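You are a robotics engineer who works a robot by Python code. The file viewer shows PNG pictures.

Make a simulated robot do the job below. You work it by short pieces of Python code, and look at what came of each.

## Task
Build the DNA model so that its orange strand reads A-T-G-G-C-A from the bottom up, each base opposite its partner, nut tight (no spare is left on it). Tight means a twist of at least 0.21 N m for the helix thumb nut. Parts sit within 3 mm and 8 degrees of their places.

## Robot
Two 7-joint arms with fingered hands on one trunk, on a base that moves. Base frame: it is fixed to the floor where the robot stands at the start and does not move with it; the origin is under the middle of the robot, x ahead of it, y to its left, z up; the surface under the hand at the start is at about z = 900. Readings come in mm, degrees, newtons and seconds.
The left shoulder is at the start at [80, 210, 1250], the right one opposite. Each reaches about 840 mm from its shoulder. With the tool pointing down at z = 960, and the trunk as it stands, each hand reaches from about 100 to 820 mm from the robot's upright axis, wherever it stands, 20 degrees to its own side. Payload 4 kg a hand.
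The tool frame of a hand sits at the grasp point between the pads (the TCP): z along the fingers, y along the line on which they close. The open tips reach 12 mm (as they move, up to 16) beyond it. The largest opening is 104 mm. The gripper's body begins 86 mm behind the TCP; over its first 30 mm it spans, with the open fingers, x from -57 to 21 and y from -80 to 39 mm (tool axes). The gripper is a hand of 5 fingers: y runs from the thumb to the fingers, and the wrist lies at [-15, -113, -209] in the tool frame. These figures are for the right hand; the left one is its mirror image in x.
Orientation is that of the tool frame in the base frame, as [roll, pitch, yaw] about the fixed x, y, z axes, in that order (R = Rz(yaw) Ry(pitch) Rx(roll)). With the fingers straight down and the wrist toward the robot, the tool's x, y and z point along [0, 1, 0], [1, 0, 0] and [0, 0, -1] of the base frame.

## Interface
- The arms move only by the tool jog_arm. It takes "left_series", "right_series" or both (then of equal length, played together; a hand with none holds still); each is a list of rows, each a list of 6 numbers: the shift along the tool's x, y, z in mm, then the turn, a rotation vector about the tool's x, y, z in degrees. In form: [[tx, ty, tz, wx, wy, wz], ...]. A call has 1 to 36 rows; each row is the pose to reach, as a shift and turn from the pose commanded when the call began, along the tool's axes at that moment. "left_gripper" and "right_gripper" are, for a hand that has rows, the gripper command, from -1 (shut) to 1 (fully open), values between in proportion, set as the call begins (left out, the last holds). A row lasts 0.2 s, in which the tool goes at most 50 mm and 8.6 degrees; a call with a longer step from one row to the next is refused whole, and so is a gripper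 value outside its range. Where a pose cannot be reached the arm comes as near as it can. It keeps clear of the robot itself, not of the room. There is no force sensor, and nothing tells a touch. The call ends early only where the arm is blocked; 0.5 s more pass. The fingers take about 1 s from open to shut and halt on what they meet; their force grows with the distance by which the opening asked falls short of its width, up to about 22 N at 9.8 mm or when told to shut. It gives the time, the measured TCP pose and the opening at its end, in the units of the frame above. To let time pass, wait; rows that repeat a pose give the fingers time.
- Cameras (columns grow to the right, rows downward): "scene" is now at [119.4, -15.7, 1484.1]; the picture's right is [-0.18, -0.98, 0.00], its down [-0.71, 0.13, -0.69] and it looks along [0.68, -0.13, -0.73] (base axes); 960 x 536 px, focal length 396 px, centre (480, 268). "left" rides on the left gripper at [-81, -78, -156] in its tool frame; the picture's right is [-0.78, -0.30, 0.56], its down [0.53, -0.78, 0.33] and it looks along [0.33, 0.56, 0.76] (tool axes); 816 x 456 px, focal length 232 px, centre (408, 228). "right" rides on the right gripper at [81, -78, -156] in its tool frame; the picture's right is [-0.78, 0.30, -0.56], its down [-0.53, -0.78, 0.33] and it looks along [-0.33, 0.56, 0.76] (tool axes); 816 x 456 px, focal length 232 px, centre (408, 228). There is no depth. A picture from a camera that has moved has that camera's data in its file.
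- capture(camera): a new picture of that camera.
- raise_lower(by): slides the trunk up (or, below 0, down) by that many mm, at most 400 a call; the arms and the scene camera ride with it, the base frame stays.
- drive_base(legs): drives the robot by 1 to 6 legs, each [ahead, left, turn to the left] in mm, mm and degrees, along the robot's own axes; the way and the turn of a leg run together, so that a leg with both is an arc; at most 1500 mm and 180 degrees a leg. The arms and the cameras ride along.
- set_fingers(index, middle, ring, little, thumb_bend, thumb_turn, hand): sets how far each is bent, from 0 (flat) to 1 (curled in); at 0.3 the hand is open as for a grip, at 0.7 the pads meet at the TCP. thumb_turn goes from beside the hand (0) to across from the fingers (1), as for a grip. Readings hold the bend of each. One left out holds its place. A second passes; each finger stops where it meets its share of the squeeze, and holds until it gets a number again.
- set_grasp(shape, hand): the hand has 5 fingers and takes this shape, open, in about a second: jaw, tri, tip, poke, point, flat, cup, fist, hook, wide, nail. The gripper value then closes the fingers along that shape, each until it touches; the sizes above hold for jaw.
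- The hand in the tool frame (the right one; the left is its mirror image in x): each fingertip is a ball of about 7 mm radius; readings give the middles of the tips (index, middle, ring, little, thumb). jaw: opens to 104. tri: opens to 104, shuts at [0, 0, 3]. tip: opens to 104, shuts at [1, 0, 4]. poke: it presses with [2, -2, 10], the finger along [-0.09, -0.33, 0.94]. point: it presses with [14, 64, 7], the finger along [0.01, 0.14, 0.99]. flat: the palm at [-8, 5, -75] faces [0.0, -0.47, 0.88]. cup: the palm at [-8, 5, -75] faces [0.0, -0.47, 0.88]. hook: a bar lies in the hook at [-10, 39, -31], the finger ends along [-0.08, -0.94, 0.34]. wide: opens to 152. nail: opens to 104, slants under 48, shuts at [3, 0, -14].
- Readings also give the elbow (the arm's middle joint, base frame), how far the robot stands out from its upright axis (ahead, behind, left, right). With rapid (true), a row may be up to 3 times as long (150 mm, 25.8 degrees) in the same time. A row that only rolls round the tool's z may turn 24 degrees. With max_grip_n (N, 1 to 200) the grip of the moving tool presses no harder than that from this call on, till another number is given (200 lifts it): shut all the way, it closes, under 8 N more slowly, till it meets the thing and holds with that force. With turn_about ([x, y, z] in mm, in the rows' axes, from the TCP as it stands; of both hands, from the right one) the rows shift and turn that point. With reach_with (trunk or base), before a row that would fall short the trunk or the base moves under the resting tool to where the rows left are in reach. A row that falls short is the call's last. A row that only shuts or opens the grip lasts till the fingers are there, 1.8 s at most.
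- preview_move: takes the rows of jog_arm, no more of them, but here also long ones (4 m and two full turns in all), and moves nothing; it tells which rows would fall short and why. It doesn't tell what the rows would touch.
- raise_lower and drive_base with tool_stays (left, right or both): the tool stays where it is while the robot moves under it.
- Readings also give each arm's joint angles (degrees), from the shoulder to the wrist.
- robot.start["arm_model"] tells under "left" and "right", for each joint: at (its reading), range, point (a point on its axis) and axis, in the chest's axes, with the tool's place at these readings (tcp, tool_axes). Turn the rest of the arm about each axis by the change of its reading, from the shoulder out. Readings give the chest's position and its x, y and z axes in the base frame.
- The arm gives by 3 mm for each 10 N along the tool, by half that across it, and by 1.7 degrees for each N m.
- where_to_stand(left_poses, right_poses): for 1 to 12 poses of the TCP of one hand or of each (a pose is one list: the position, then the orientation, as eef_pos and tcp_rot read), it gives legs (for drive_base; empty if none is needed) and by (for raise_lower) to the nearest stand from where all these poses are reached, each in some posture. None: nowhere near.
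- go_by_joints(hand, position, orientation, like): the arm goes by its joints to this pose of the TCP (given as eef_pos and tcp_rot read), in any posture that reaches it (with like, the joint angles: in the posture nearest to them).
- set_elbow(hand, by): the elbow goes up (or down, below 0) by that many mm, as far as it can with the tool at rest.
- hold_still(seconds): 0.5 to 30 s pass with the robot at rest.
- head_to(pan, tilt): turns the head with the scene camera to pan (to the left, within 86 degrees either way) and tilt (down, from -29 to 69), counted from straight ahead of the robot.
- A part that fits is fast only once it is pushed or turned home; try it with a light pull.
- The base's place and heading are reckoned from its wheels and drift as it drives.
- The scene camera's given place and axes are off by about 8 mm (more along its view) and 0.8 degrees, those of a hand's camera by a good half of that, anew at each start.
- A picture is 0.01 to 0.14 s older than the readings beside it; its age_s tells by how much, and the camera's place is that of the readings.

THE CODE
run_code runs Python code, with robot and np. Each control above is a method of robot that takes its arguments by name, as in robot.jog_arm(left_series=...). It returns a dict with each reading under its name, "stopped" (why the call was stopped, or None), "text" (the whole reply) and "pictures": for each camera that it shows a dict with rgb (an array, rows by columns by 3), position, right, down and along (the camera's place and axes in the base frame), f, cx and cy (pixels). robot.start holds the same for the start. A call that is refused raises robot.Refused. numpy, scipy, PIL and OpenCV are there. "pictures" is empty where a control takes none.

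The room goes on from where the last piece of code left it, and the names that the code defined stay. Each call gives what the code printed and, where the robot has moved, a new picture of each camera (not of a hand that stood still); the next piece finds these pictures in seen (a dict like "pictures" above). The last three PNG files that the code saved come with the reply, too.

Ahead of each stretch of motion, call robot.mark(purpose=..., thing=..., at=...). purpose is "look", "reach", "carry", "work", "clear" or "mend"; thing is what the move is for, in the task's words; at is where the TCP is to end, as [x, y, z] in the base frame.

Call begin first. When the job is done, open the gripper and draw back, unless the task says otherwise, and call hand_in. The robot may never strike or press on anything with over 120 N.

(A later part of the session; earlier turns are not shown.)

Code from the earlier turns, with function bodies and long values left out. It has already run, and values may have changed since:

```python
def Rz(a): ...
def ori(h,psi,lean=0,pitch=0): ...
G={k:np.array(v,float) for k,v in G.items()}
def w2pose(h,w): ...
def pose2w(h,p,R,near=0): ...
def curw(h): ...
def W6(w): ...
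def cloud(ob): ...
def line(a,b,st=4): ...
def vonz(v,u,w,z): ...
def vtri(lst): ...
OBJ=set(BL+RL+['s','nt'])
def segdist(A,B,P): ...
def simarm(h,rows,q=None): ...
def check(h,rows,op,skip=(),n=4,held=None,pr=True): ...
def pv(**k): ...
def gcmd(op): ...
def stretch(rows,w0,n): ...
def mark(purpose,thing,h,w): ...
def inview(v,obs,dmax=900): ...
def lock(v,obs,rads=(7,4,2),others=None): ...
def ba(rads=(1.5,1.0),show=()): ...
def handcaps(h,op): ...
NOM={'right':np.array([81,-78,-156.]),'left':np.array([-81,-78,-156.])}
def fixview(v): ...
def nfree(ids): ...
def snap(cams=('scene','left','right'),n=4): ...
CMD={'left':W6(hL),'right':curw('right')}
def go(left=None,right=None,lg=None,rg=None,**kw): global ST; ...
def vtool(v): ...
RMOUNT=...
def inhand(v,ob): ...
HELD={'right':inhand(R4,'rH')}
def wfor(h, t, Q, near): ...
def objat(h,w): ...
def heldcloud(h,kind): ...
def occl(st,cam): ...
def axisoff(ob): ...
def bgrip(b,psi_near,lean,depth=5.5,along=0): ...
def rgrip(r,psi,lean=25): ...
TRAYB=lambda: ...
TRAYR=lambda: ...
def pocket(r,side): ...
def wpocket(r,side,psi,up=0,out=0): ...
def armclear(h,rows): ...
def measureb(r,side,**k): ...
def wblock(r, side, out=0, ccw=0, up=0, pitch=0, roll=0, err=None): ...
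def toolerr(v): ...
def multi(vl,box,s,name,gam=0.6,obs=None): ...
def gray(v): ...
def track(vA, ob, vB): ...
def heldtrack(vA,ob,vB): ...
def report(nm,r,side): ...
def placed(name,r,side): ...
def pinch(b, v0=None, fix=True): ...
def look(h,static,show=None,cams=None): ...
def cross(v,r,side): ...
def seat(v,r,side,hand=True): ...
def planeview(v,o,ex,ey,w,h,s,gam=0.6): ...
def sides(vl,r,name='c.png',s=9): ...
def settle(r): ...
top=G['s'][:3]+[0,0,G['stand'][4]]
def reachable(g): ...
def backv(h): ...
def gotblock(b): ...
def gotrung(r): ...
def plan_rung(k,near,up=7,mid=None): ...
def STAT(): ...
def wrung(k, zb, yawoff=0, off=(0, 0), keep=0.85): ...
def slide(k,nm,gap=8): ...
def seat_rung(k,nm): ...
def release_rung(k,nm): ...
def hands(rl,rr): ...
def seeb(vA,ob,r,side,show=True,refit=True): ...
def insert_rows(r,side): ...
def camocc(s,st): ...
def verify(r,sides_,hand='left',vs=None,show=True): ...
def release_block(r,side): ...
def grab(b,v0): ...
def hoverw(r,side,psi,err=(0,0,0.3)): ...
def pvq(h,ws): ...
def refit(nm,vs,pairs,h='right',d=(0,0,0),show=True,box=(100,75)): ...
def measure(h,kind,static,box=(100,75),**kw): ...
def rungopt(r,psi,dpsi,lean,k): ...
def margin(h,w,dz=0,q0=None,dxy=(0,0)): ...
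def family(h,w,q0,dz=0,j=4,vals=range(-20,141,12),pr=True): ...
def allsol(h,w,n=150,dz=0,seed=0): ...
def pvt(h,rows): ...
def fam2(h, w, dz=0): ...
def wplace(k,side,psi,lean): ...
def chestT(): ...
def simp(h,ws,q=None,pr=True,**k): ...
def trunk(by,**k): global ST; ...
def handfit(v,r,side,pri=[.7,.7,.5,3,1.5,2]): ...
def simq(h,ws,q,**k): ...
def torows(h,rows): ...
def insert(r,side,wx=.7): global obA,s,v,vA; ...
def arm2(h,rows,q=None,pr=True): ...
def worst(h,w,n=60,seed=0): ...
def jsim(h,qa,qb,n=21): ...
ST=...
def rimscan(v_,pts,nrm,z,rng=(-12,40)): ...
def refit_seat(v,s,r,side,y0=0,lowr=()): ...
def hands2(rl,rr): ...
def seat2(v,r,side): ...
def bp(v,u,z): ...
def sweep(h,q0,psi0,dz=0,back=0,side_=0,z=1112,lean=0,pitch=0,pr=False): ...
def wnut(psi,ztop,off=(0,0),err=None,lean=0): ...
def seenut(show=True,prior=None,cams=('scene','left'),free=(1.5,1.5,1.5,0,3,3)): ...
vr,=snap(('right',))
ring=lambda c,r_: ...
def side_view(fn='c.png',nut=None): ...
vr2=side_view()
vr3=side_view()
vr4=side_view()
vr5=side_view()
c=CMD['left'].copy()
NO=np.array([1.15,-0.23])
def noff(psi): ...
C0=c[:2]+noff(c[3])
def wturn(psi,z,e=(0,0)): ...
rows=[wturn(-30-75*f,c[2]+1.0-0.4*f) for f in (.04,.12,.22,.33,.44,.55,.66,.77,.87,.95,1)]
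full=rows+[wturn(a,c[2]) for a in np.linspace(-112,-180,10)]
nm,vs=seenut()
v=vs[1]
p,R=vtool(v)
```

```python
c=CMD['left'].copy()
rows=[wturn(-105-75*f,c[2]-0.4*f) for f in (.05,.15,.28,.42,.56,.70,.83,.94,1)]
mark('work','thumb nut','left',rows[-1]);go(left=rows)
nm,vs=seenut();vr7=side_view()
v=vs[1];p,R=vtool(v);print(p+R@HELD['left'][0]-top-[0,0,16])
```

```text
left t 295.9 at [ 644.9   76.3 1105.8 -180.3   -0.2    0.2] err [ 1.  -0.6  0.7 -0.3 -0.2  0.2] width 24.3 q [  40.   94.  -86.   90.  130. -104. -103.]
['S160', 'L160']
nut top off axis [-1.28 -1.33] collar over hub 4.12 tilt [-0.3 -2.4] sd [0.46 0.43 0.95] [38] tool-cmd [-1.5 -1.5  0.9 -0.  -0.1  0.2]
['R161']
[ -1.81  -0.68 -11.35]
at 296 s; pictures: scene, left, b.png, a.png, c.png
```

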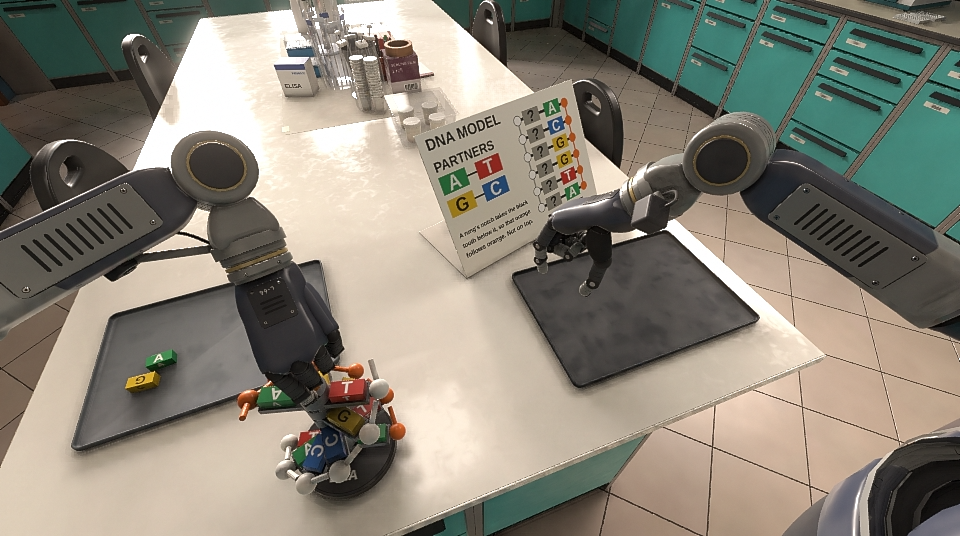

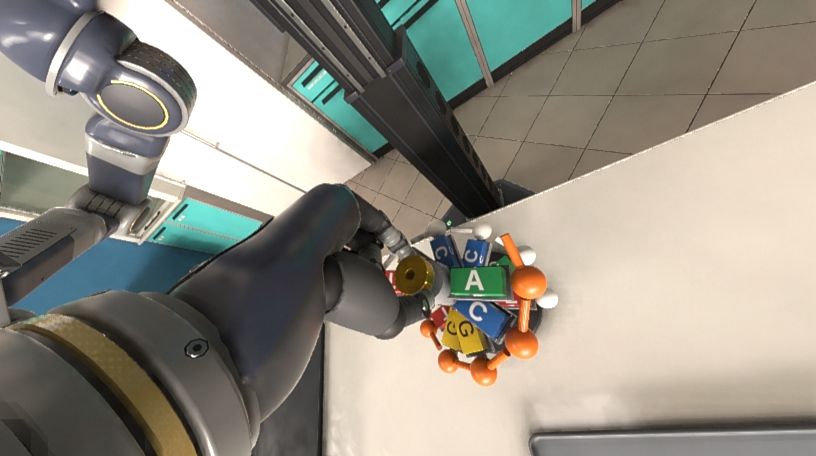

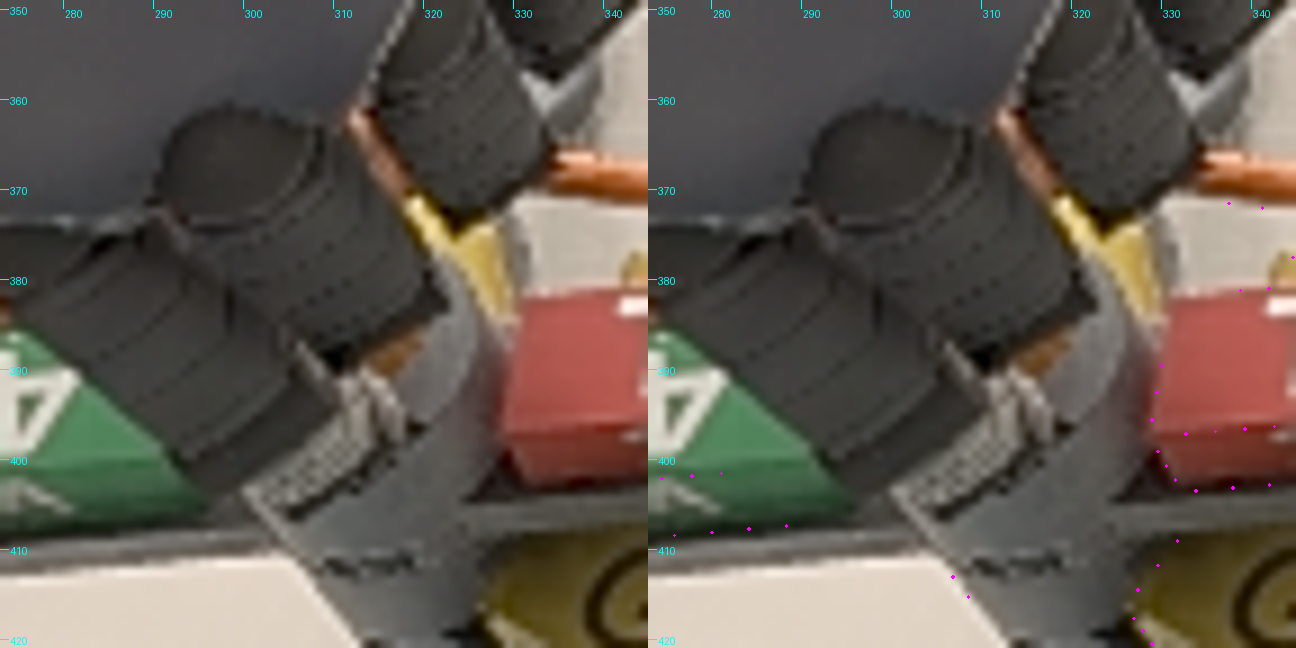

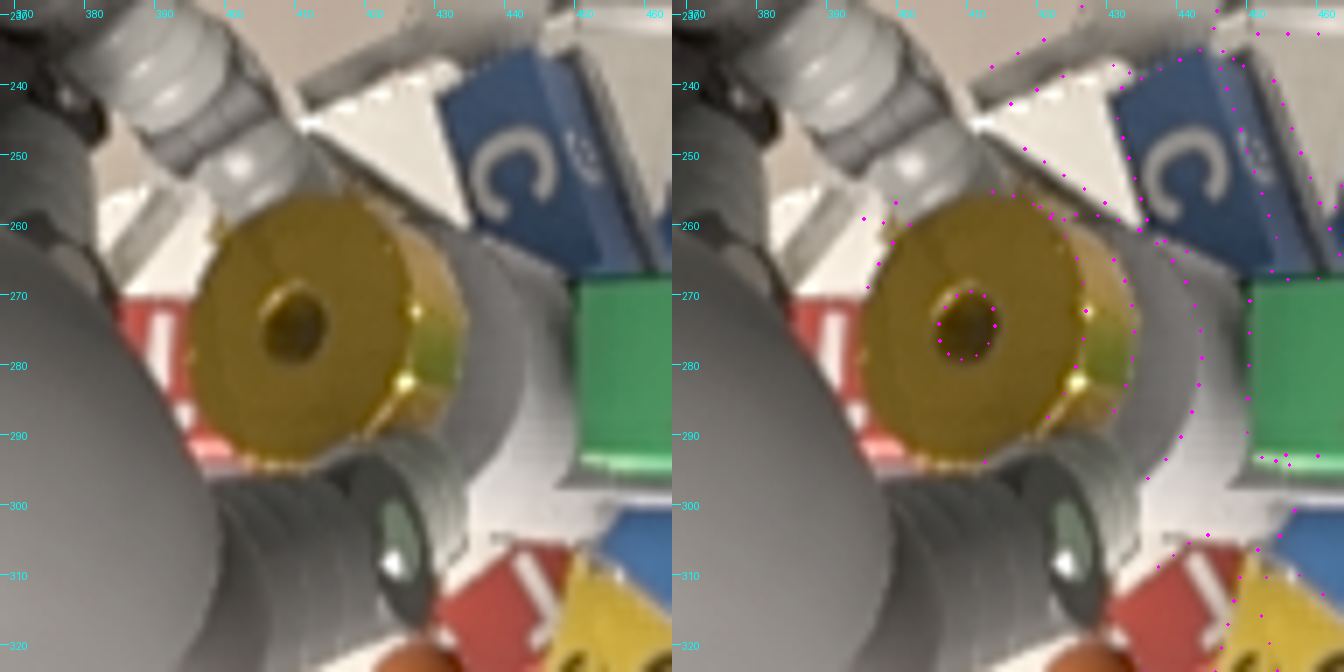

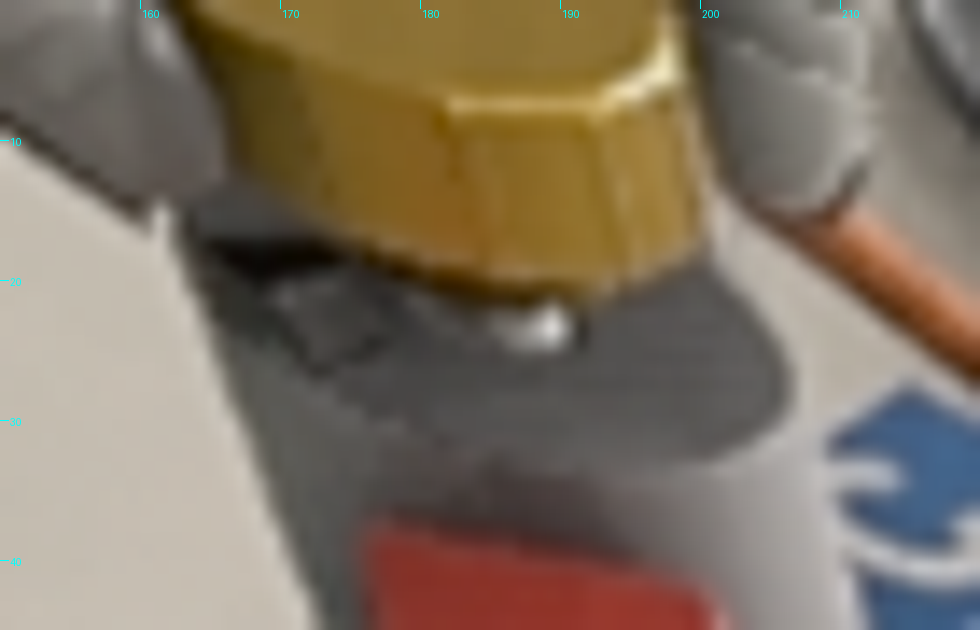

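```python
EP={0:(0.2,-0.5),-30:(0.2,-0.7),-105:(-0.2,-0.3),-180:(-1.0,-1.2)}
def wn(psi,z):
    ks=sorted(EP);e=[np.interp(psi,ks,[EP[a][i] for a in ks]) for i in(0,1)]
    return np.r_[G['s'][:2]+[0.3,-0.1]-e,z,psi,0,0]
def ease(a,b,step,acc=None):
    acc=acc or step/2.2;L=abs(b-a);S=np.linspace(0,L,400);v_=np.minimum(step,np.minimum(np.sqrt(2*acc*S+1),np.sqrt(2*acc*(L-S)+1)))
    T=np.r_[0,np.cumsum(np.diff(S)/((v_[1:]+v_[:-1])/2))];n=int(np.ceil(T[-1]));return a+np.sign(b-a)*np.interp(np.arange(1,n+1)*T[-1]/n,T,S)
def back_rows(psi1,z1,step=17):
    c=CMD['left'].copy();ps=ease(c[3],psi1,step);f=(ps-c[3])/(psi1-c[3]);d=c-wn(c[3],c[2])
    return [c]+[wn(a,c[2]+(z1-c[2])*min(1,x*4))+d*max(0,1-x*4) for a,x in zip(ps,f)]
rows=back_rows(0,1107.8);print(np.round([w[3] for w in rows]))
check('left',rows,42,n=4)
try:print(pvt('left',rows))
except Exception as e:print(e)
print(max(x[1] for x in simarm('left',rows)))
```

```text
[-180. -175. -164. -147. -131. -115.  -98.  -82.  -65.  -49.  -33.  -16.   -5.    0.]
left 14 rows; near: [('rP5', (8.0, 'itip', 2)), ('bP5w', (15.1, 'itip', 4)), ('bP5o', (15.2, 'ttip', 4)), ('s', (16.1, 'ttip', 0))] ; ik err 0.0 0.0 q [ 42. 123. -92. 133.  78. -81. 117.]
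({'every row is in reach': ''}, 14)
0.048451438279808384
at 296 s; pictures: scene
```

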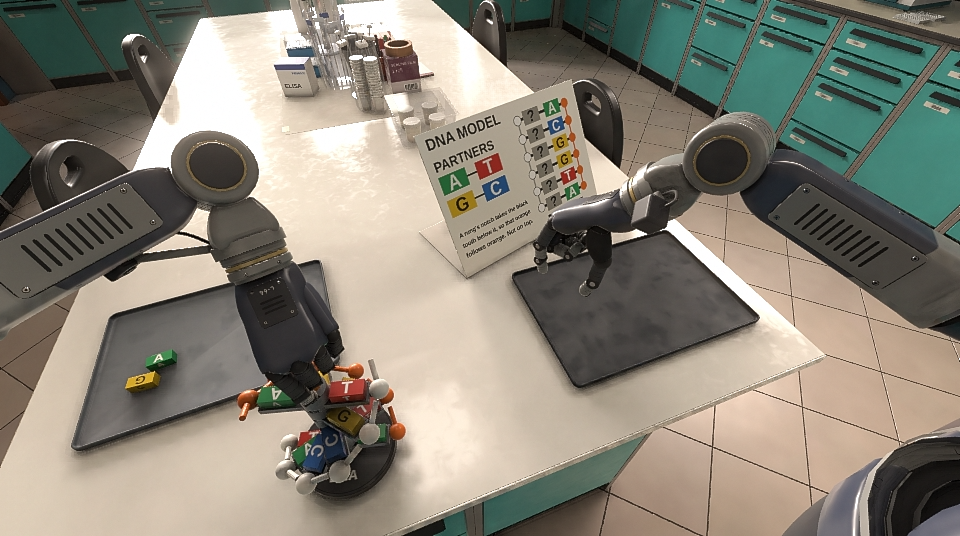

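```python
mark('reach','thumb nut','left',rows[-1])
try:go(left=rows,lg=gcmd(46))
except robot.Refused as e:print('refused',e)
nm,vs=seenut(prior=np.r_[G['s'][:2],1112.2,0,0,0],free=(.3,.3,1,0,1,1));vr8=side_view()
print(pose2w('left',*vtool(vs[1]),0)-np.r_[G[nm][:3],0,0,0])
```

```text
left t 300.0 at [ 644.8   77.1 1109.1    0.1    0.4   -0.2] err [ 0.3  1.8  1.3  0.1  0.4 -0.2] width 45.7 q [  42.  102.  -83.  134.   69. -101.  112.]
['S162', 'L162']
nut top off axis [-0.11 -0.55] collar over hub 5.78 tilt [0.  0.4] sd [0.13 0.12 0.28] [20, 60] tool-cmd [-0.4  0.6  0.9  0.1  0.4 -0.3]
['R163']
[-0.22  1.55 -4.03  0.13  0.4  -0.29]
at 300 s; pictures: scene, left, b.png, a.png, c.png
```

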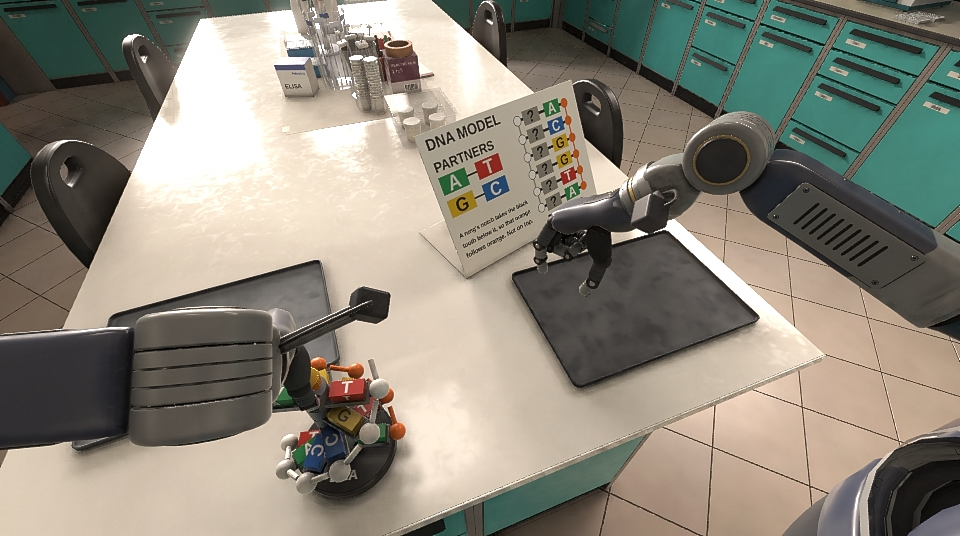

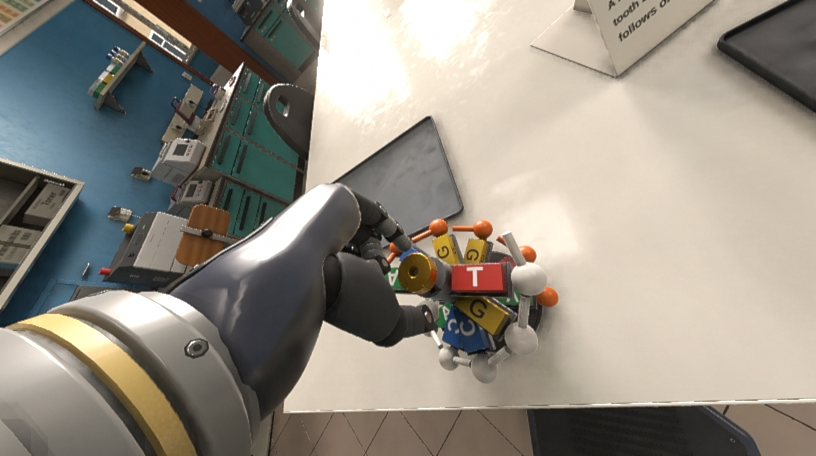

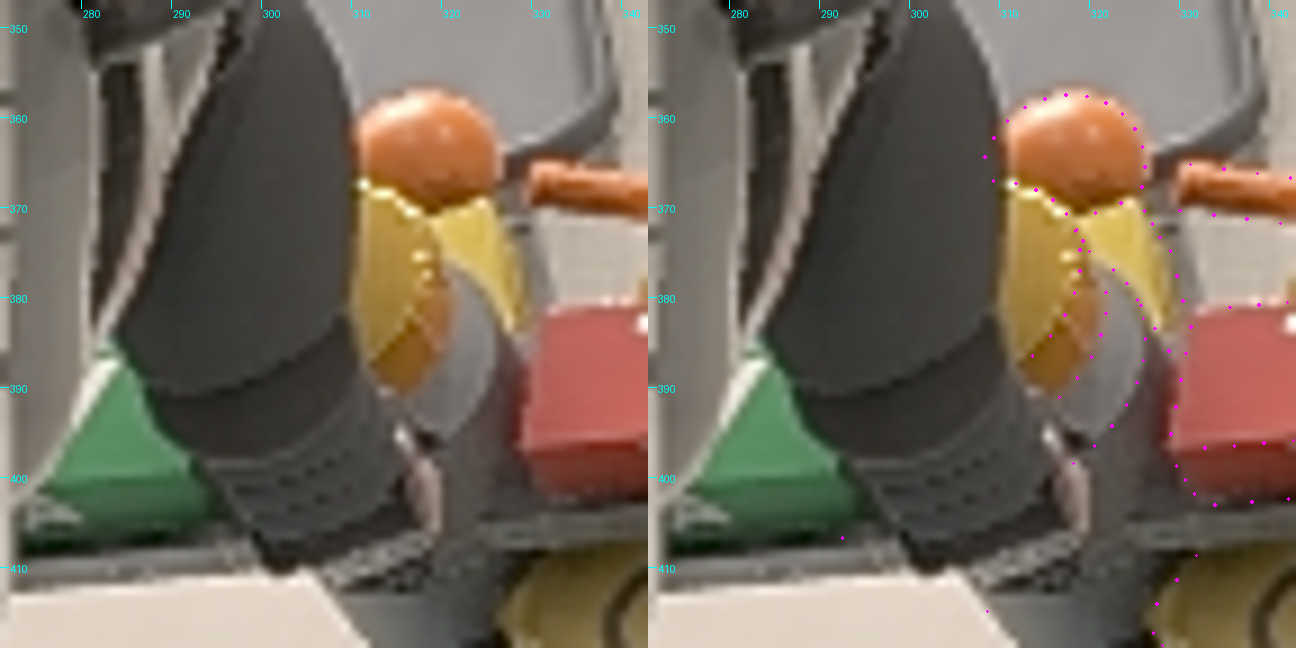

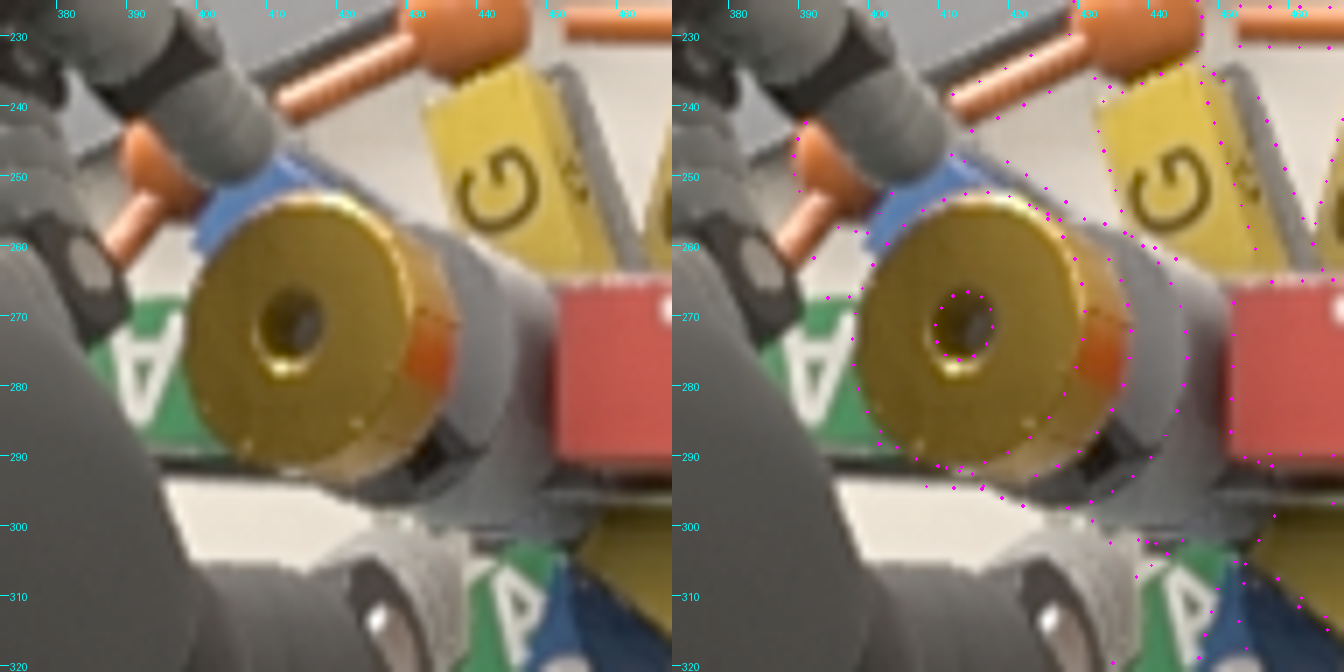

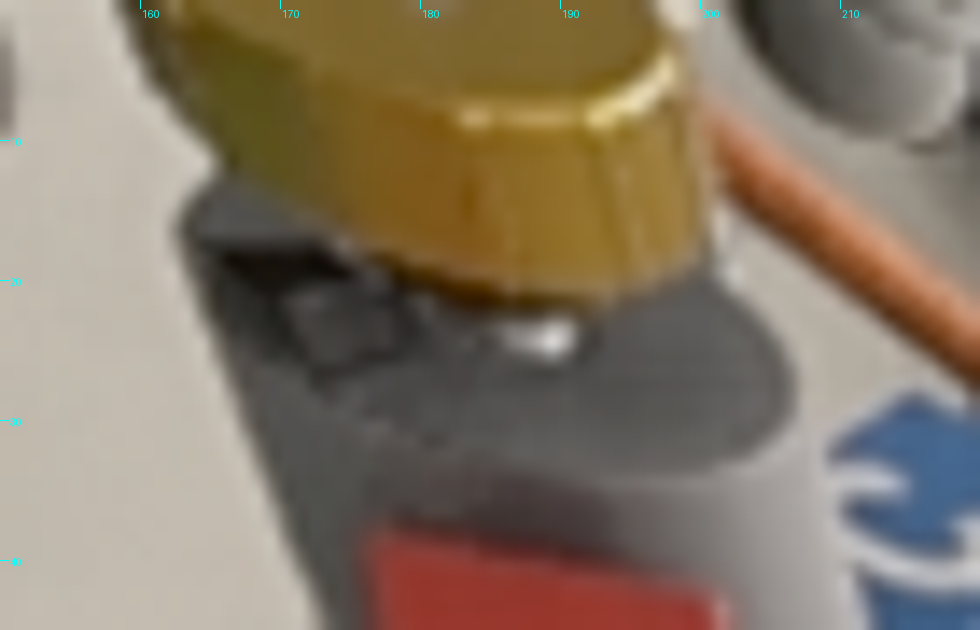

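```python
EP[0]=(-0.3,0.7);EP[-30]=(0.1,-0.3)
def turn_rows(psi1,dz,step=11):
    c=CMD['left'].copy();d=c-wn(c[3],c[2]);ps=ease(c[3],psi1,step);f=(ps-c[3])/(psi1-c[3])
    return [c]+[wn(a,c[2]+dz*x)+np.r_[Rz(a-c[3])@d[:3],0,0,0] for a,x in zip(ps,f)]
def gapR(vr):
    # rows of the nut's lower edge, its upper edge and the hub's near edge in the right camera
    a=vr['rgb'].astype(float);y=(a[...,0]+a[...,1])/2-a[...,2];out=[]
    col=y[:40,184:190].mean(1)/np.maximum(a[:40,184:190].mean((1,2)),20);i=np.where(col>.35)[0].max();e=i+(col[i]-.35)/(col[i]-col[i+1])
    g=a[28:40,192:198].mean((1,2));dg=np.diff(g);j=abs(dg[1:-1]).argmax()+1;w=abs(dg[j-1:j+2]);h=28+.5+(w*np.arange(j-1,j+2)).sum()/w.sum()
    return round(e,2),round(h,2),round(h-e,2)
print([gapR(x) for x in(vr3,vr4,vr5,vr7,vr8)])
rows=turn_rows(-180,-0.9);print(len(rows),pvt('left',rows),max(x[1] for x in simarm('left',rows)))
mark('work','thumb nut','left',rows[-1]);go(left=rows,lg=-1)
nm,vs=seenut(prior=np.r_[G['s'][:2],1111.8,0,0,0],free=(.5,.5,1,0,1,1));vr9=side_view();print(gapR(vr9))
print(pose2w('left',*vtool(vs[1]),-180)-np.r_[G[nm][:3],0,0,0])
```

```text
Traceback (most recent call last):
  File "code217", line 11, in <module>
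    print([gapR(x) for x in(vr3,vr4,vr5,vr7,vr8)])
           ~~~~^^^
  File "code217", line 8, in gapR
    col=y[:40,184:190].mean(1)/np.maximum(a[:40,184:190].mean((1,2)),20);i=np.where(col>.35)[0].max();e=i+(col[i]-.35)/(col[i]-col[i+1])
                                                                                                                               ~~~^^^^^
IndexError: index 40 is out of bounds for axis 0 with size 40
at 300 s; pictures: none, as the robot has not moved
```

```python
def gapR(vr):
    a=vr['rgb'].astype(float);y=(a[...,0]+a[...,1])/2-a[...,2]
    col=y[:33,184:190].mean(1);th_=22;i=np.where(col[:31]>th_)[0].max();e=i+(col[i]-th_)/(col[i]-col[i+1])
    g=a[29:40,176:182].mean((1,2));rr_=a[30:46,186:196];red=(rr_[...,0]-rr_[...,1]).mean(1);t_=(red[:3].mean()+red[-2:].mean())/2;j=np.where(red>t_)[0].min();h=30+j-(red[j]-t_)/(red[j]-red[j-1])
    return round(float(e),2),round(float(h),2),round(float(h-e),2)
print([gapR(x) for x in(vr3,vr4,vr5,vr7,vr8)])
rows=turn_rows(-180,-0.9);o=pvt('left',rows);print(len(rows),o,max(x[1] for x in simarm('left',rows)))
if 'every row is in reach' in o[0]:
    mark('work','thumb nut','left',rows[-1]);go(left=rows,lg=-1)
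    nm,vs=seenut(prior=np.r_[G['s'][:2],1111.8,0,0,0],free=(.5,.5,1,0,1,1));vr9=side_view();print(gapR(vr9))
    print(pose2w('left',*vtool(vs[1]),-180)-np.r_[G[nm][:3],0,0,0])
```

```text
[(17.6, 40.23, 22.63), (20.62, 40.13, 19.51), (21.23, 40.1, 18.87), (21.02, 39.56, 18.53), (21.48, 39.93, 18.45)]
20 ({'every row is in reach': ''}, 20) 0.0800058049893766
left t 305.4 at [ 646.9   74.5 1108.1 -180.    -0.    -0.1] err [ 0.7 -0.3  1.2  0.  -0.  -0.1] width 26.0 q [  39.   91.  -84.   89.  127. -106. -101.]
['S164', 'L164']
nut top off axis [-0.02 -0.1 ] collar over hub 5.4 tilt [0.9 0.2] sd [0.22 0.22 0.47] [49] tool-cmd [-1.9 -1.1  0.6  0.3  0.  -0.1]
['R165']
(22.34, 40.26, 17.92)
[  -0.12   -1.13   -4.86 -179.72    0.02   -0.06]
at 305 s; pictures: scene, left, b.png, a.png, c.png
```

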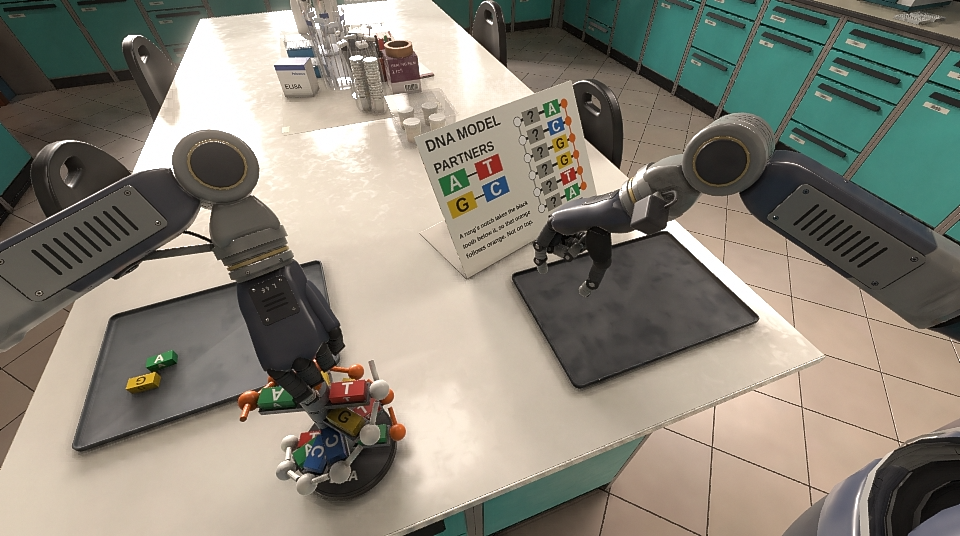

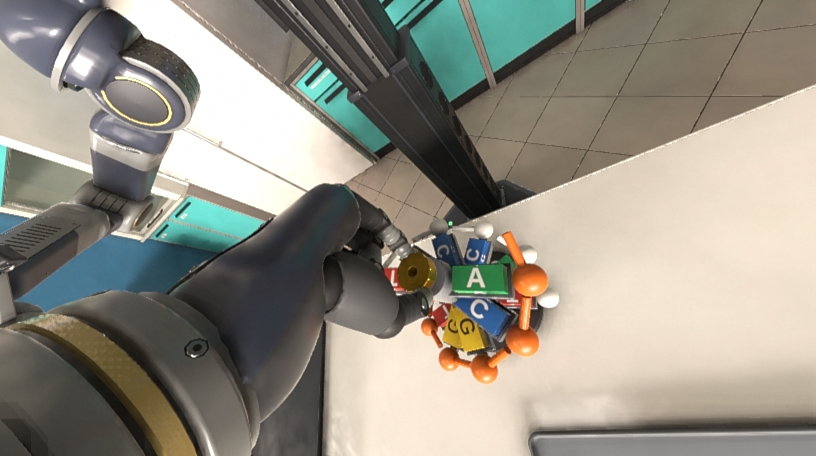

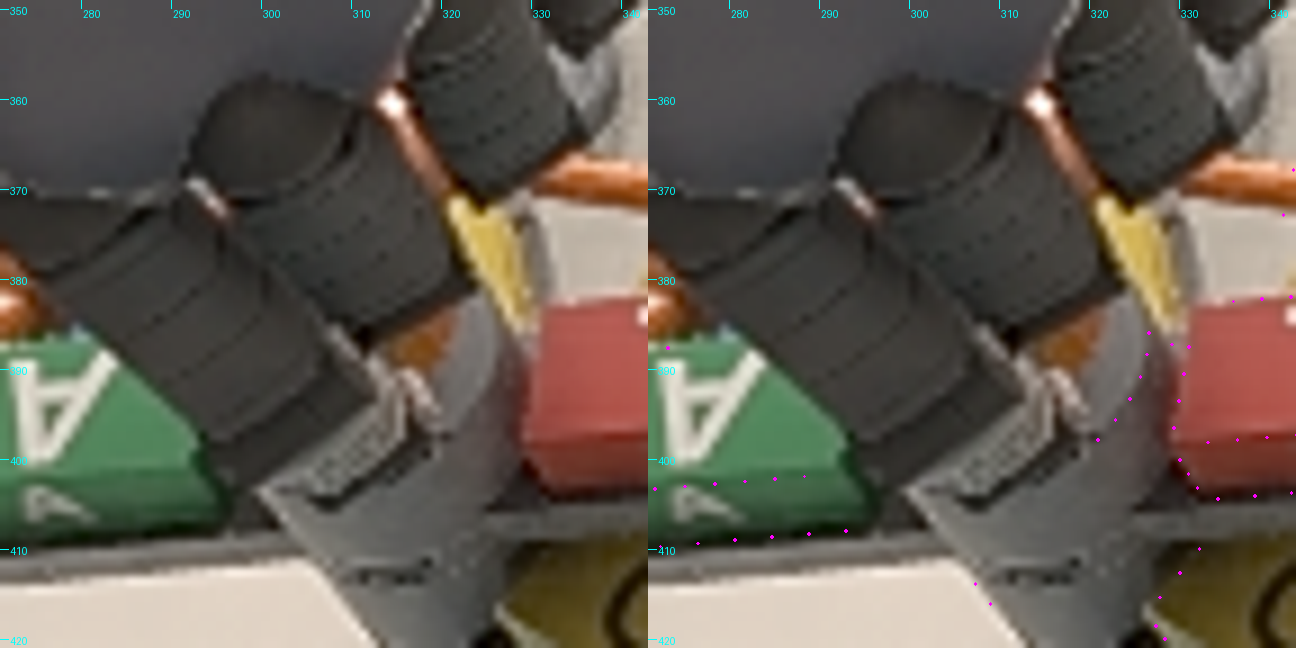

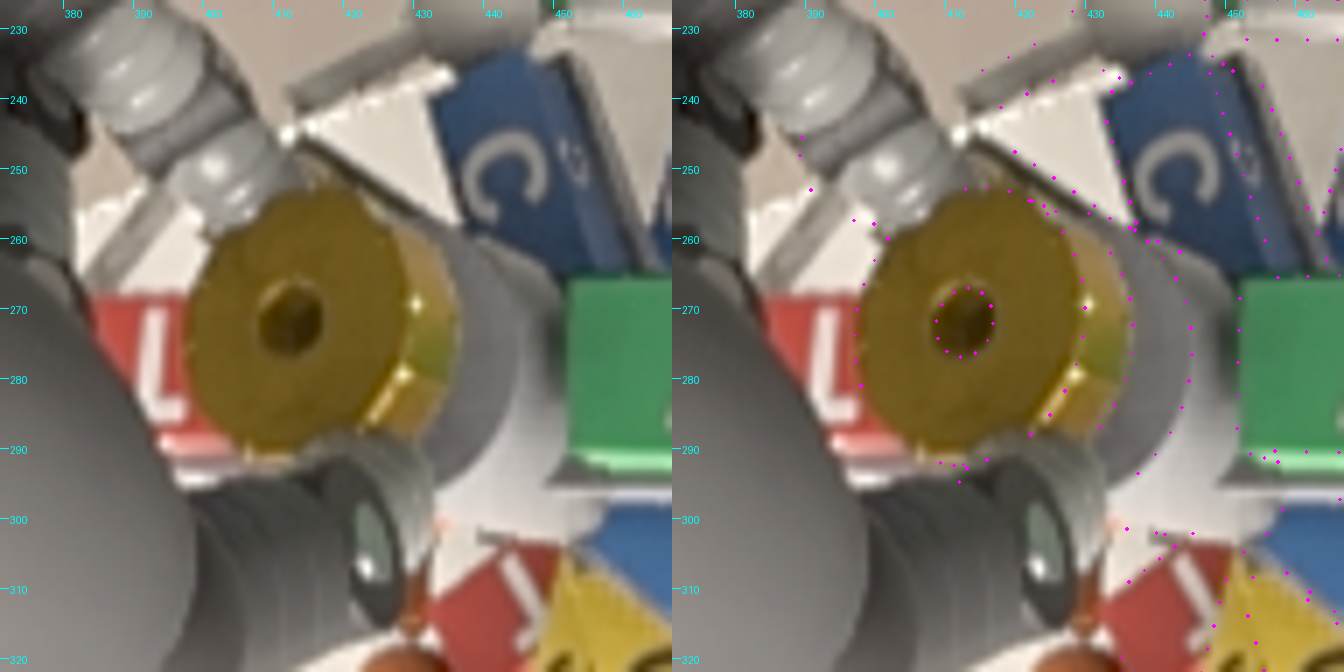

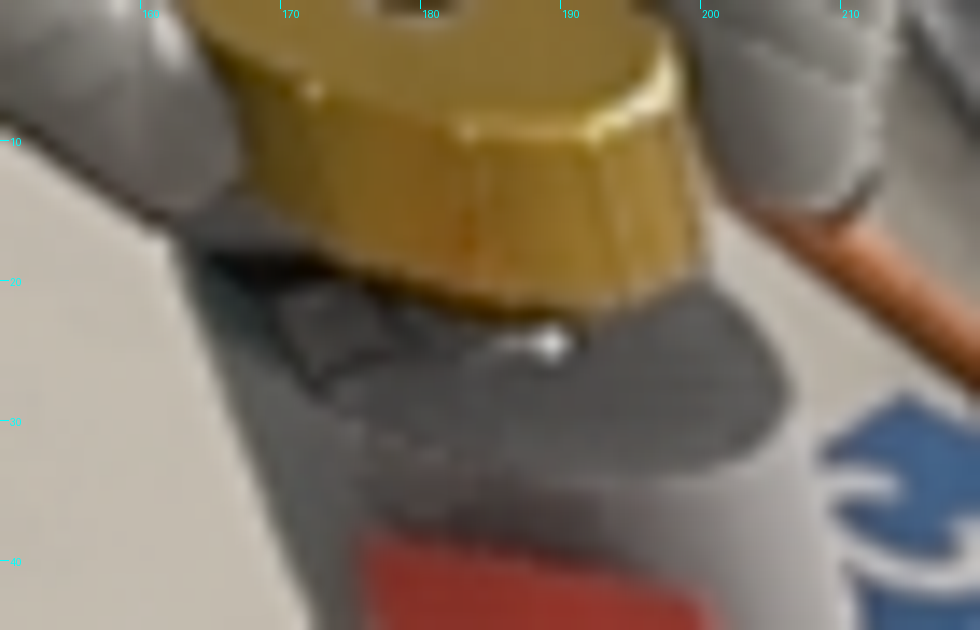

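```python
import cv2
EP[-180]=(-1.7,-1.1)
def pshift(a,b,cx,cy,h=14,m=8):
    ga=cv2.cvtColor(a['rgb'].astype(np.float32),cv2.COLOR_RGB2GRAY);gb=cv2.cvtColor(b['rgb'].astype(np.float32),cv2.COLOR_RGB2GRAY)
    r_=cv2.matchTemplate(gb[cy-h-m:cy+h+m,cx-h-m:cx+h+m],ga[cy-h:cy+h,cx-h:cx+h],cv2.TM_CCOEFF_NORMED);j,i=np.unravel_index(r_.argmax(),r_.shape)
    if min(i,j)==0 or max(i,j)==2*m:return np.array([99.,99.])
    f=lambda l,c,r:0.5*(l-r)/(l-2*c+r)
    return np.array([i-m+f(*r_[j,i-1:i+2]),j-m+f(*r_[j-1:j+2,i])])
def moved(vr,ref):
    bg=pshift(ref,vr,305,125);return {n:(pshift(ref,vr,*u_)-bg).round(1) for n,u_ in dict(w5=(200,88),o0=(227,168),dna=(184,138),w4=(150,95)).items()}
print(moved(vr9,vr5),moved(vr9,vr2))
ZN=1112.2;NS=2;LOG=[]
def cycle(psi0=0,psi1=-180,depth=4.5):
    global ZN,NS,vr,nm,vs
    rows=back_rows(psi0,ZN-depth-0.8);mark('reach','thumb nut','left',rows[-1]);go(left=rows,lg=gcmd(46))
    if ST['stopped']:return False
    (v,),_=look('left',STAT());e=pose2w('left',*vtool(v),psi0)-np.r_[G['s'][:2],ZN,psi0,0,0];print('grip off nut',e[:3].round(1))
    if np.hypot(e[0],e[1])>2.5 or abs(e[2]+depth)>1.6:return False
    dz=-0.6*(psi0-psi1)/180;rows=turn_rows(psi1,dz);mark('work','thumb nut','left',rows[-1]);go(left=rows,lg=-1);ZN+=dz;NS+=1
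    vr,=snap(('right',));mv=moved(vr,vr9);g=gapR(vr);LOG.append((NS,g,vr));print(NS,'gap',g,mv)
    return not ST['stopped'] and max(abs(x).max() for x in mv.values())<2.5
for i in range(3):
    if not cycle():print('halt');break
nm,vs=seenut(prior=np.r_[G['s'][:2],ZN,0,0,0],free=(.5,.5,1,0,1,1));vr=side_view()
```

```text
{'w5': array([ 0.1, -0. ]), 'o0': array([ 0.1, -0.2]), 'dna': array([ 0.2, -0.1]), 'w4': array([ 0.1, -0.1])} {'w5': array([-0.1,  0. ]), 'o0': array([ 0.1, -0.2]), 'dna': array([ 0. , -0.1]), 'w4': array([-0. , -0.1])}
left t 309.7 at [ 644.6   75.5 1106.7   -0.    -0.1   -0.2] err [-0.4  1.4 -0.2 -0.  -0.1 -0.2] width 45.8 q [  41.  104.  -84.  134.   69. -100.  113.]
['L166']
L166 [-0.18 -0.31  0.33 -0.09 -0.29  0.16] tool-cmd [-1.32  0.84 -0.37  0.13 -0.04 -0.49]
grip off nut [-0.7  0.  -5.7]
left t 315.1 at [ 645.6   74.6 1106.1 -180.2   -0.1   -0.1] err [-0.8 -1.3 -0.2 -0.2 -0.1 -0.1] width 27.7 q [  40.   92.  -85.   89.  128. -105. -102.]
['R167']
3 gap (22.42, 39.64, 17.22) {'w5': array([-0.2, -0.3]), 'o0': array([-0.4, -0.1]), 'dna': array([-0.3, -0. ]), 'w4': array([-1. , -0.6])}
left t 319.3 at [ 644.6   73.2 1107.1    0.3    0.2   -0.2] err [-0.4 -0.9  0.8  0.3  0.2 -0.2] width 44.3 q [  41.  102.  -85.  133.   69. -101.  113.]
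['L168']
L168 [ 0.06  0.93 -0.    0.1  -0.2  -0.06] tool-cmd [-0.67  0.47  0.95  0.19  0.13 -0.32]
grip off nut [-0.1 -0.3 -4.3]
left t 324.4 at [ 644.6   75.3 1106.2 -180.2    0.1   -0.4] err [-1.9 -0.6  0.5 -0.2  0.1 -0.4] width 21.2 q [  40.   92.  -85.   89.  128. -105. -102.]
['R169']
4 gap (23.0, 39.62, 16.62) {'w5': array([-0.3, -0.3]), 'o0': array([-0.3, -0. ]), 'dna': array([-0.3,  0. ]), 'w4': array([0.5, 0.1])}
left t 328.5 at [ 643.7   74.7 1106.5    0.3   -0.1   -0. ] err [-1.3  0.6  0.8  0.3 -0.1 -0. ] width 47.3 q [  40.  101.  -84.  134.   68. -102.  113.]
['L170']
L170 [-0.28 -0.23 -0.42 -0.14 -0.19  0.07] tool-cmd [-1.71  0.49  0.91  0.36 -0.09 -0.28]
grip off nut [-1.1 -0.3 -4.4]
left t 334.2 at [ 646.1   75.2 1106.  -180.1   -0.    -0.2] err [-0.3 -0.7  0.9 -0.1 -0.  -0.2] width 26.0 q [  40.   91.  -84.   89.  127. -106. -101.]
['R171']
5 gap (24.04, 39.93, 15.9) {'w5': array([ 0. , -0.1]), 'o0': array([-0.2,  0.1]), 'dna': array([-0.1,  0.1]), 'w4': array([0.2, 0.2])}
['S172', 'L172']
nut top off axis [ 0.34 -0.11] collar over hub 4.07 tilt [1.  0.3] sd [0.24 0.22 0.48] [47] tool-cmd [-2.6 -1.3  0.7  0.2  0.1 -0. ]
['R173']
at 334 s; pictures: scene, b.png, a.png, c.png
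```

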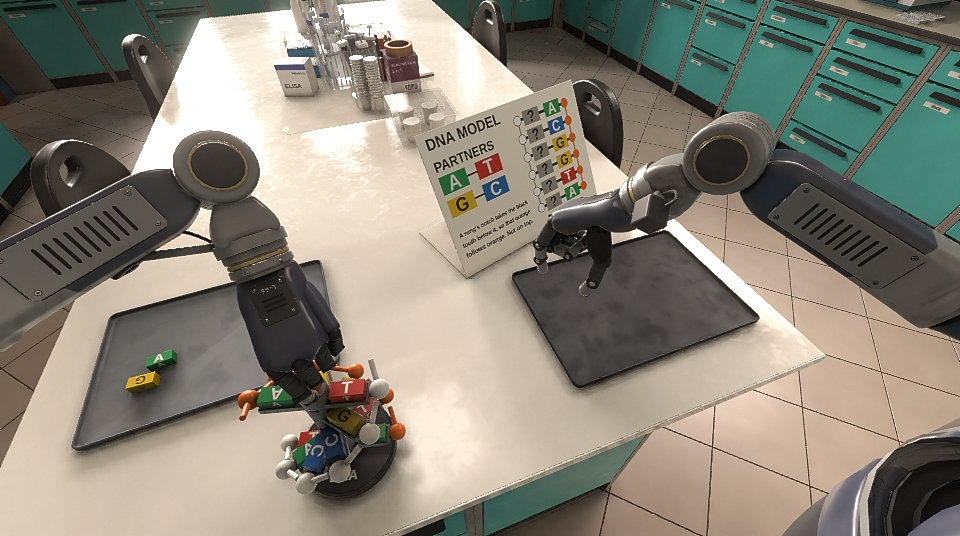

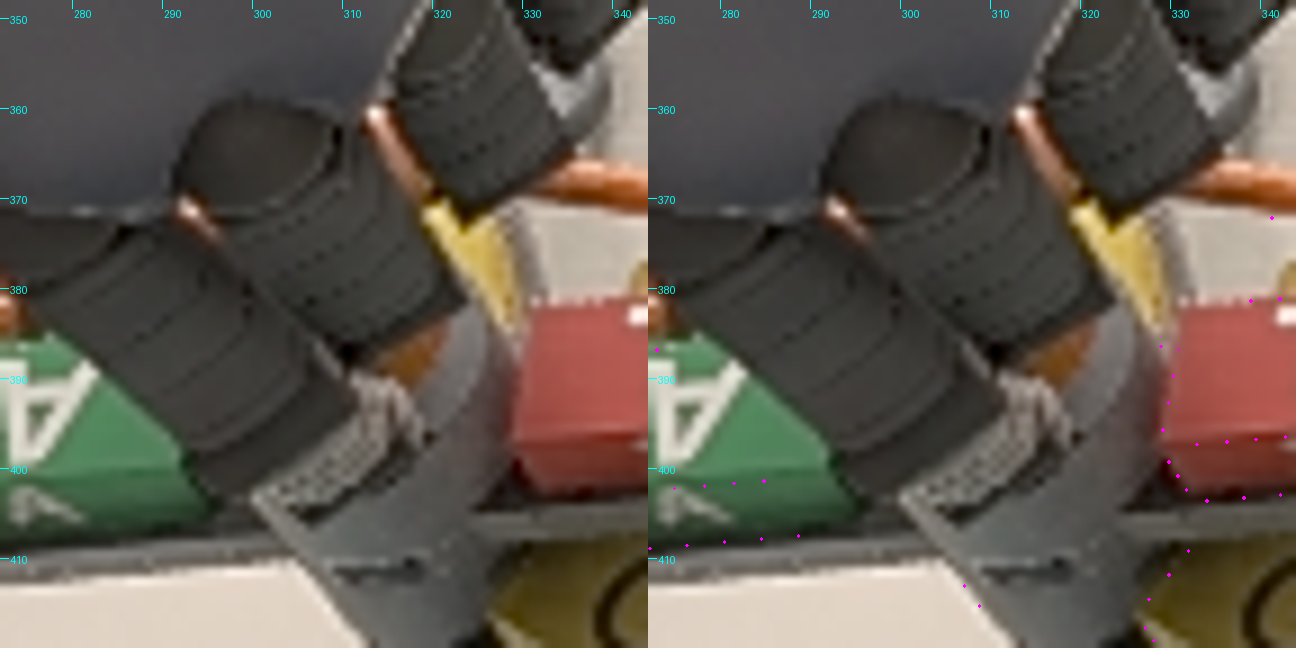

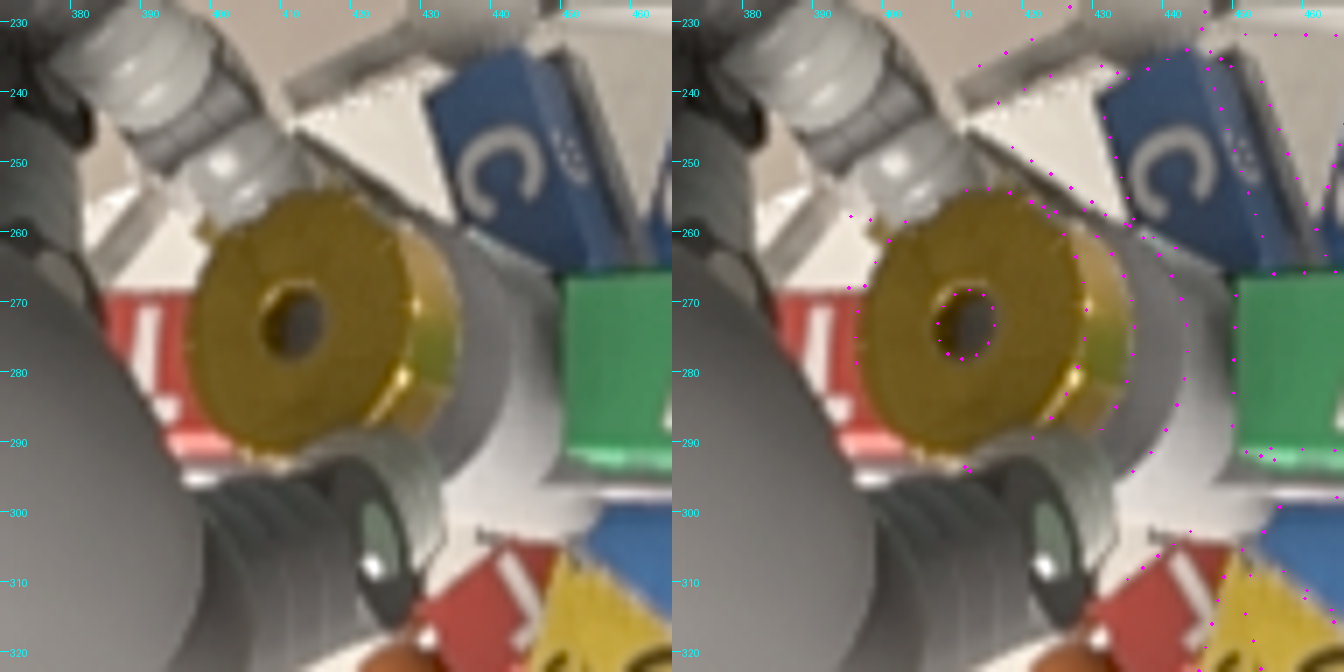

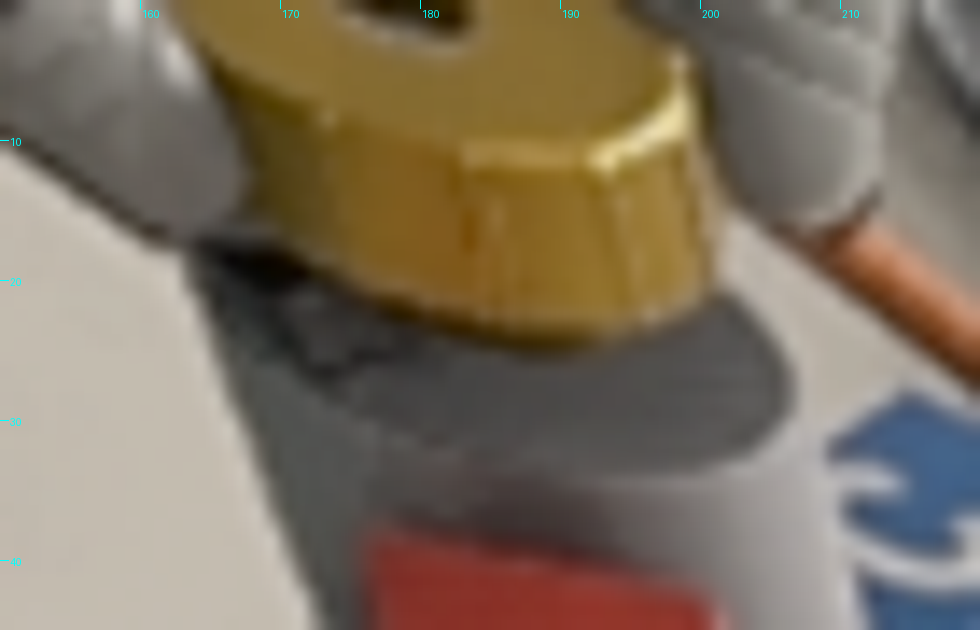

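```python
from scipy.spatial import cKDTree
ZB=G['s'][2]+G['stand'][2]
Pm=np.vstack([cloud(o) for o in OBJ if o[:2] in('rP','bP')]+[cloud('s')[cloud('s')[:,2]>ZB+1]]);tree=cKDTree(Pm)
def cappts(h,op):
    A0,B0_,r0,nm_=handcaps(h,op);t=np.linspace(0,1,7)
    return np.vstack([A0*(1-x)+B0_*x for x in t]),np.tile(r0,7),nm_*7
OP=36;HP,HR,HN=cappts('right',OP);tipm=np.array([n in('itip','ttip') for n in HN])
LP,LR,_=cappts('left',46);Lall=[];Lr=[]
for a in range(-180,1,20):
    p,R=w2pose('left',wn(a,1104));Lall.append(LP@R.T+p);Lr.append(LR)
Lall=np.vstack(Lall);Lr=np.concatenate(Lr)
def evalpose(w):
    p,R=w2pose('right',w);P=HP@R.T+p;d=(tree.query(P)[0]-HR);rr=np.hypot(*(P[:,:2]-G['s'][:2]).T)
    floor=np.where(rr<69+HR*.7,ZB,904);dz=(P[:,2]-HR-floor)[~tipm].min()
    dl=(np.linalg.norm(P[::2,None]-Lall[None,::2],axis=2)-HR[::2,None]-Lr[None,::2]).min()
    cp=p+R@NOM['right'];Rc=R@RMOUNT['right'];return d.min(),dz,dl,cp,Rc
print(RMOUNT['right'].round(2),ZB)
res=[]
for thc in list(range(-60,31,10))+list(range(-180,-130,10)):
  for sg in(1,-1):
    for dpsi in(-20,-10,0,10,20):
      for lean in(25,35,45,55,65):
        psi=(thc+90*sg+dpsi+180)%360-180
        w=np.r_[G['s'][:2]+52*np.array([np.cos(np.radians(thc)),np.sin(np.radians(thc))]),ZB+7,psi,lean*sg,0]
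        p,R=w2pose('right',w);tips=np.array([[1,OP/2+7.5,4],[0,-OP/2-7.5,3.5]])@R.T+p;rt=np.hypot(*(tips[:,:2]-G['s'][:2]).T)
        if rt.max()>63:continue
        d,dz,dl,cp,Rc=evalpose(w)
        if d>5 and dz>2:res.append((round(d,1),round(dz,1),round(dl),thc,psi,lean*sg,cp.round(),rt.round()))
res.sort(key=lambda a:-min(a[0],a[1]*2))
for x in res[:30]:print(x)
```

```text
[[-0.78 -0.53 -0.33]
 [ 0.29 -0.78  0.56]
 [-0.56  0.33  0.76]] 915.3906510497163
(np.float64(12.7), np.float64(4.8), 61, -20, 80, 45, array([ 735.,  -29., 1092.]), array([53., 62.]))
(np.float64(14.7), np.float64(4.8), 56, -10, 80, 45, array([ 737.,  -20., 1092.]), array([58., 58.]))
(np.float64(17.8), np.float64(4.8), 61, -10, 90, 45, array([ 752.,  -12., 1092.]), array([53., 62.]))
(np.float64(17.4), np.float64(4.8), 50, 0, 80, 45, array([ 738.,  -11., 1092.]), array([62., 54.]))
(np.float64(14.7), np.float64(4.8), 56, 0, 90, 45, array([ 752.,   -3., 1092.]), array([58., 58.]))
(np.float64(10.1), np.float64(4.8), 51, 10, 90, 45, array([ 752.,    6., 1092.]), array([62., 54.]))
(np.float64(18.1), np.float64(4.8), 53, -180, -100, 45, array([ 551.,  161., 1092.]), array([62., 54.]))
(np.float64(15.3), np.float64(4.8), 59, -180, -90, 45, array([ 537.,  152., 1092.]), array([58., 58.]))
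(np.float64(9.6), np.float64(4.8), 63, -180, -80, 45, array([ 524.,  141., 1092.]), array([53., 62.]))
(np.float64(10.8), np.float64(4.8), 53, -170, -90, 45, array([ 537.,  143., 1092.]), array([62., 54.]))
(np.float64(9.5), np.float64(4.8), 51, -10, 70, 45, array([ 722.,  -26., 1092.]), array([62., 54.]))
(np.float64(8.9), np.float64(4.8), 61, 0, 100, 45, array([ 765.,    8., 1092.]), array([53., 62.]))
(np.float64(8.6), np.float64(4.8), 56, -20, 70, 45, array([ 719.,  -35., 1092.]), array([58., 58.]))
(np.float64(8.4), np.float64(4.8), 61, -30, 70, 45, array([ 716.,  -43., 1092.]), array([53., 62.]))
(np.float64(6.8), np.float64(4.8), 56, -30, 60, 45, array([ 699.,  -46., 1092.]), array([58., 58.]))
(np.float64(6.2), np.float64(4.8), 61, -40, 60, 45, array([ 694.,  -54., 1092.]), array([53., 62.]))
(np.float64(5.9), np.float64(4.8), 56, -40, 50, 45, array([ 677.,  -54., 1092.]), array([58., 58.]))
(np.float64(5.1), np.float64(5.4), 40, -180, -80, 35, array([ 554.,  147., 1099.]), array([53., 62.]))
(np.float64(5.1), np.float64(4.8), 58, -170, -80, 45, array([ 525.,  132., 1092.]), array([58., 58.]))
at 334 s; pictures: none, as the robot has not moved
```

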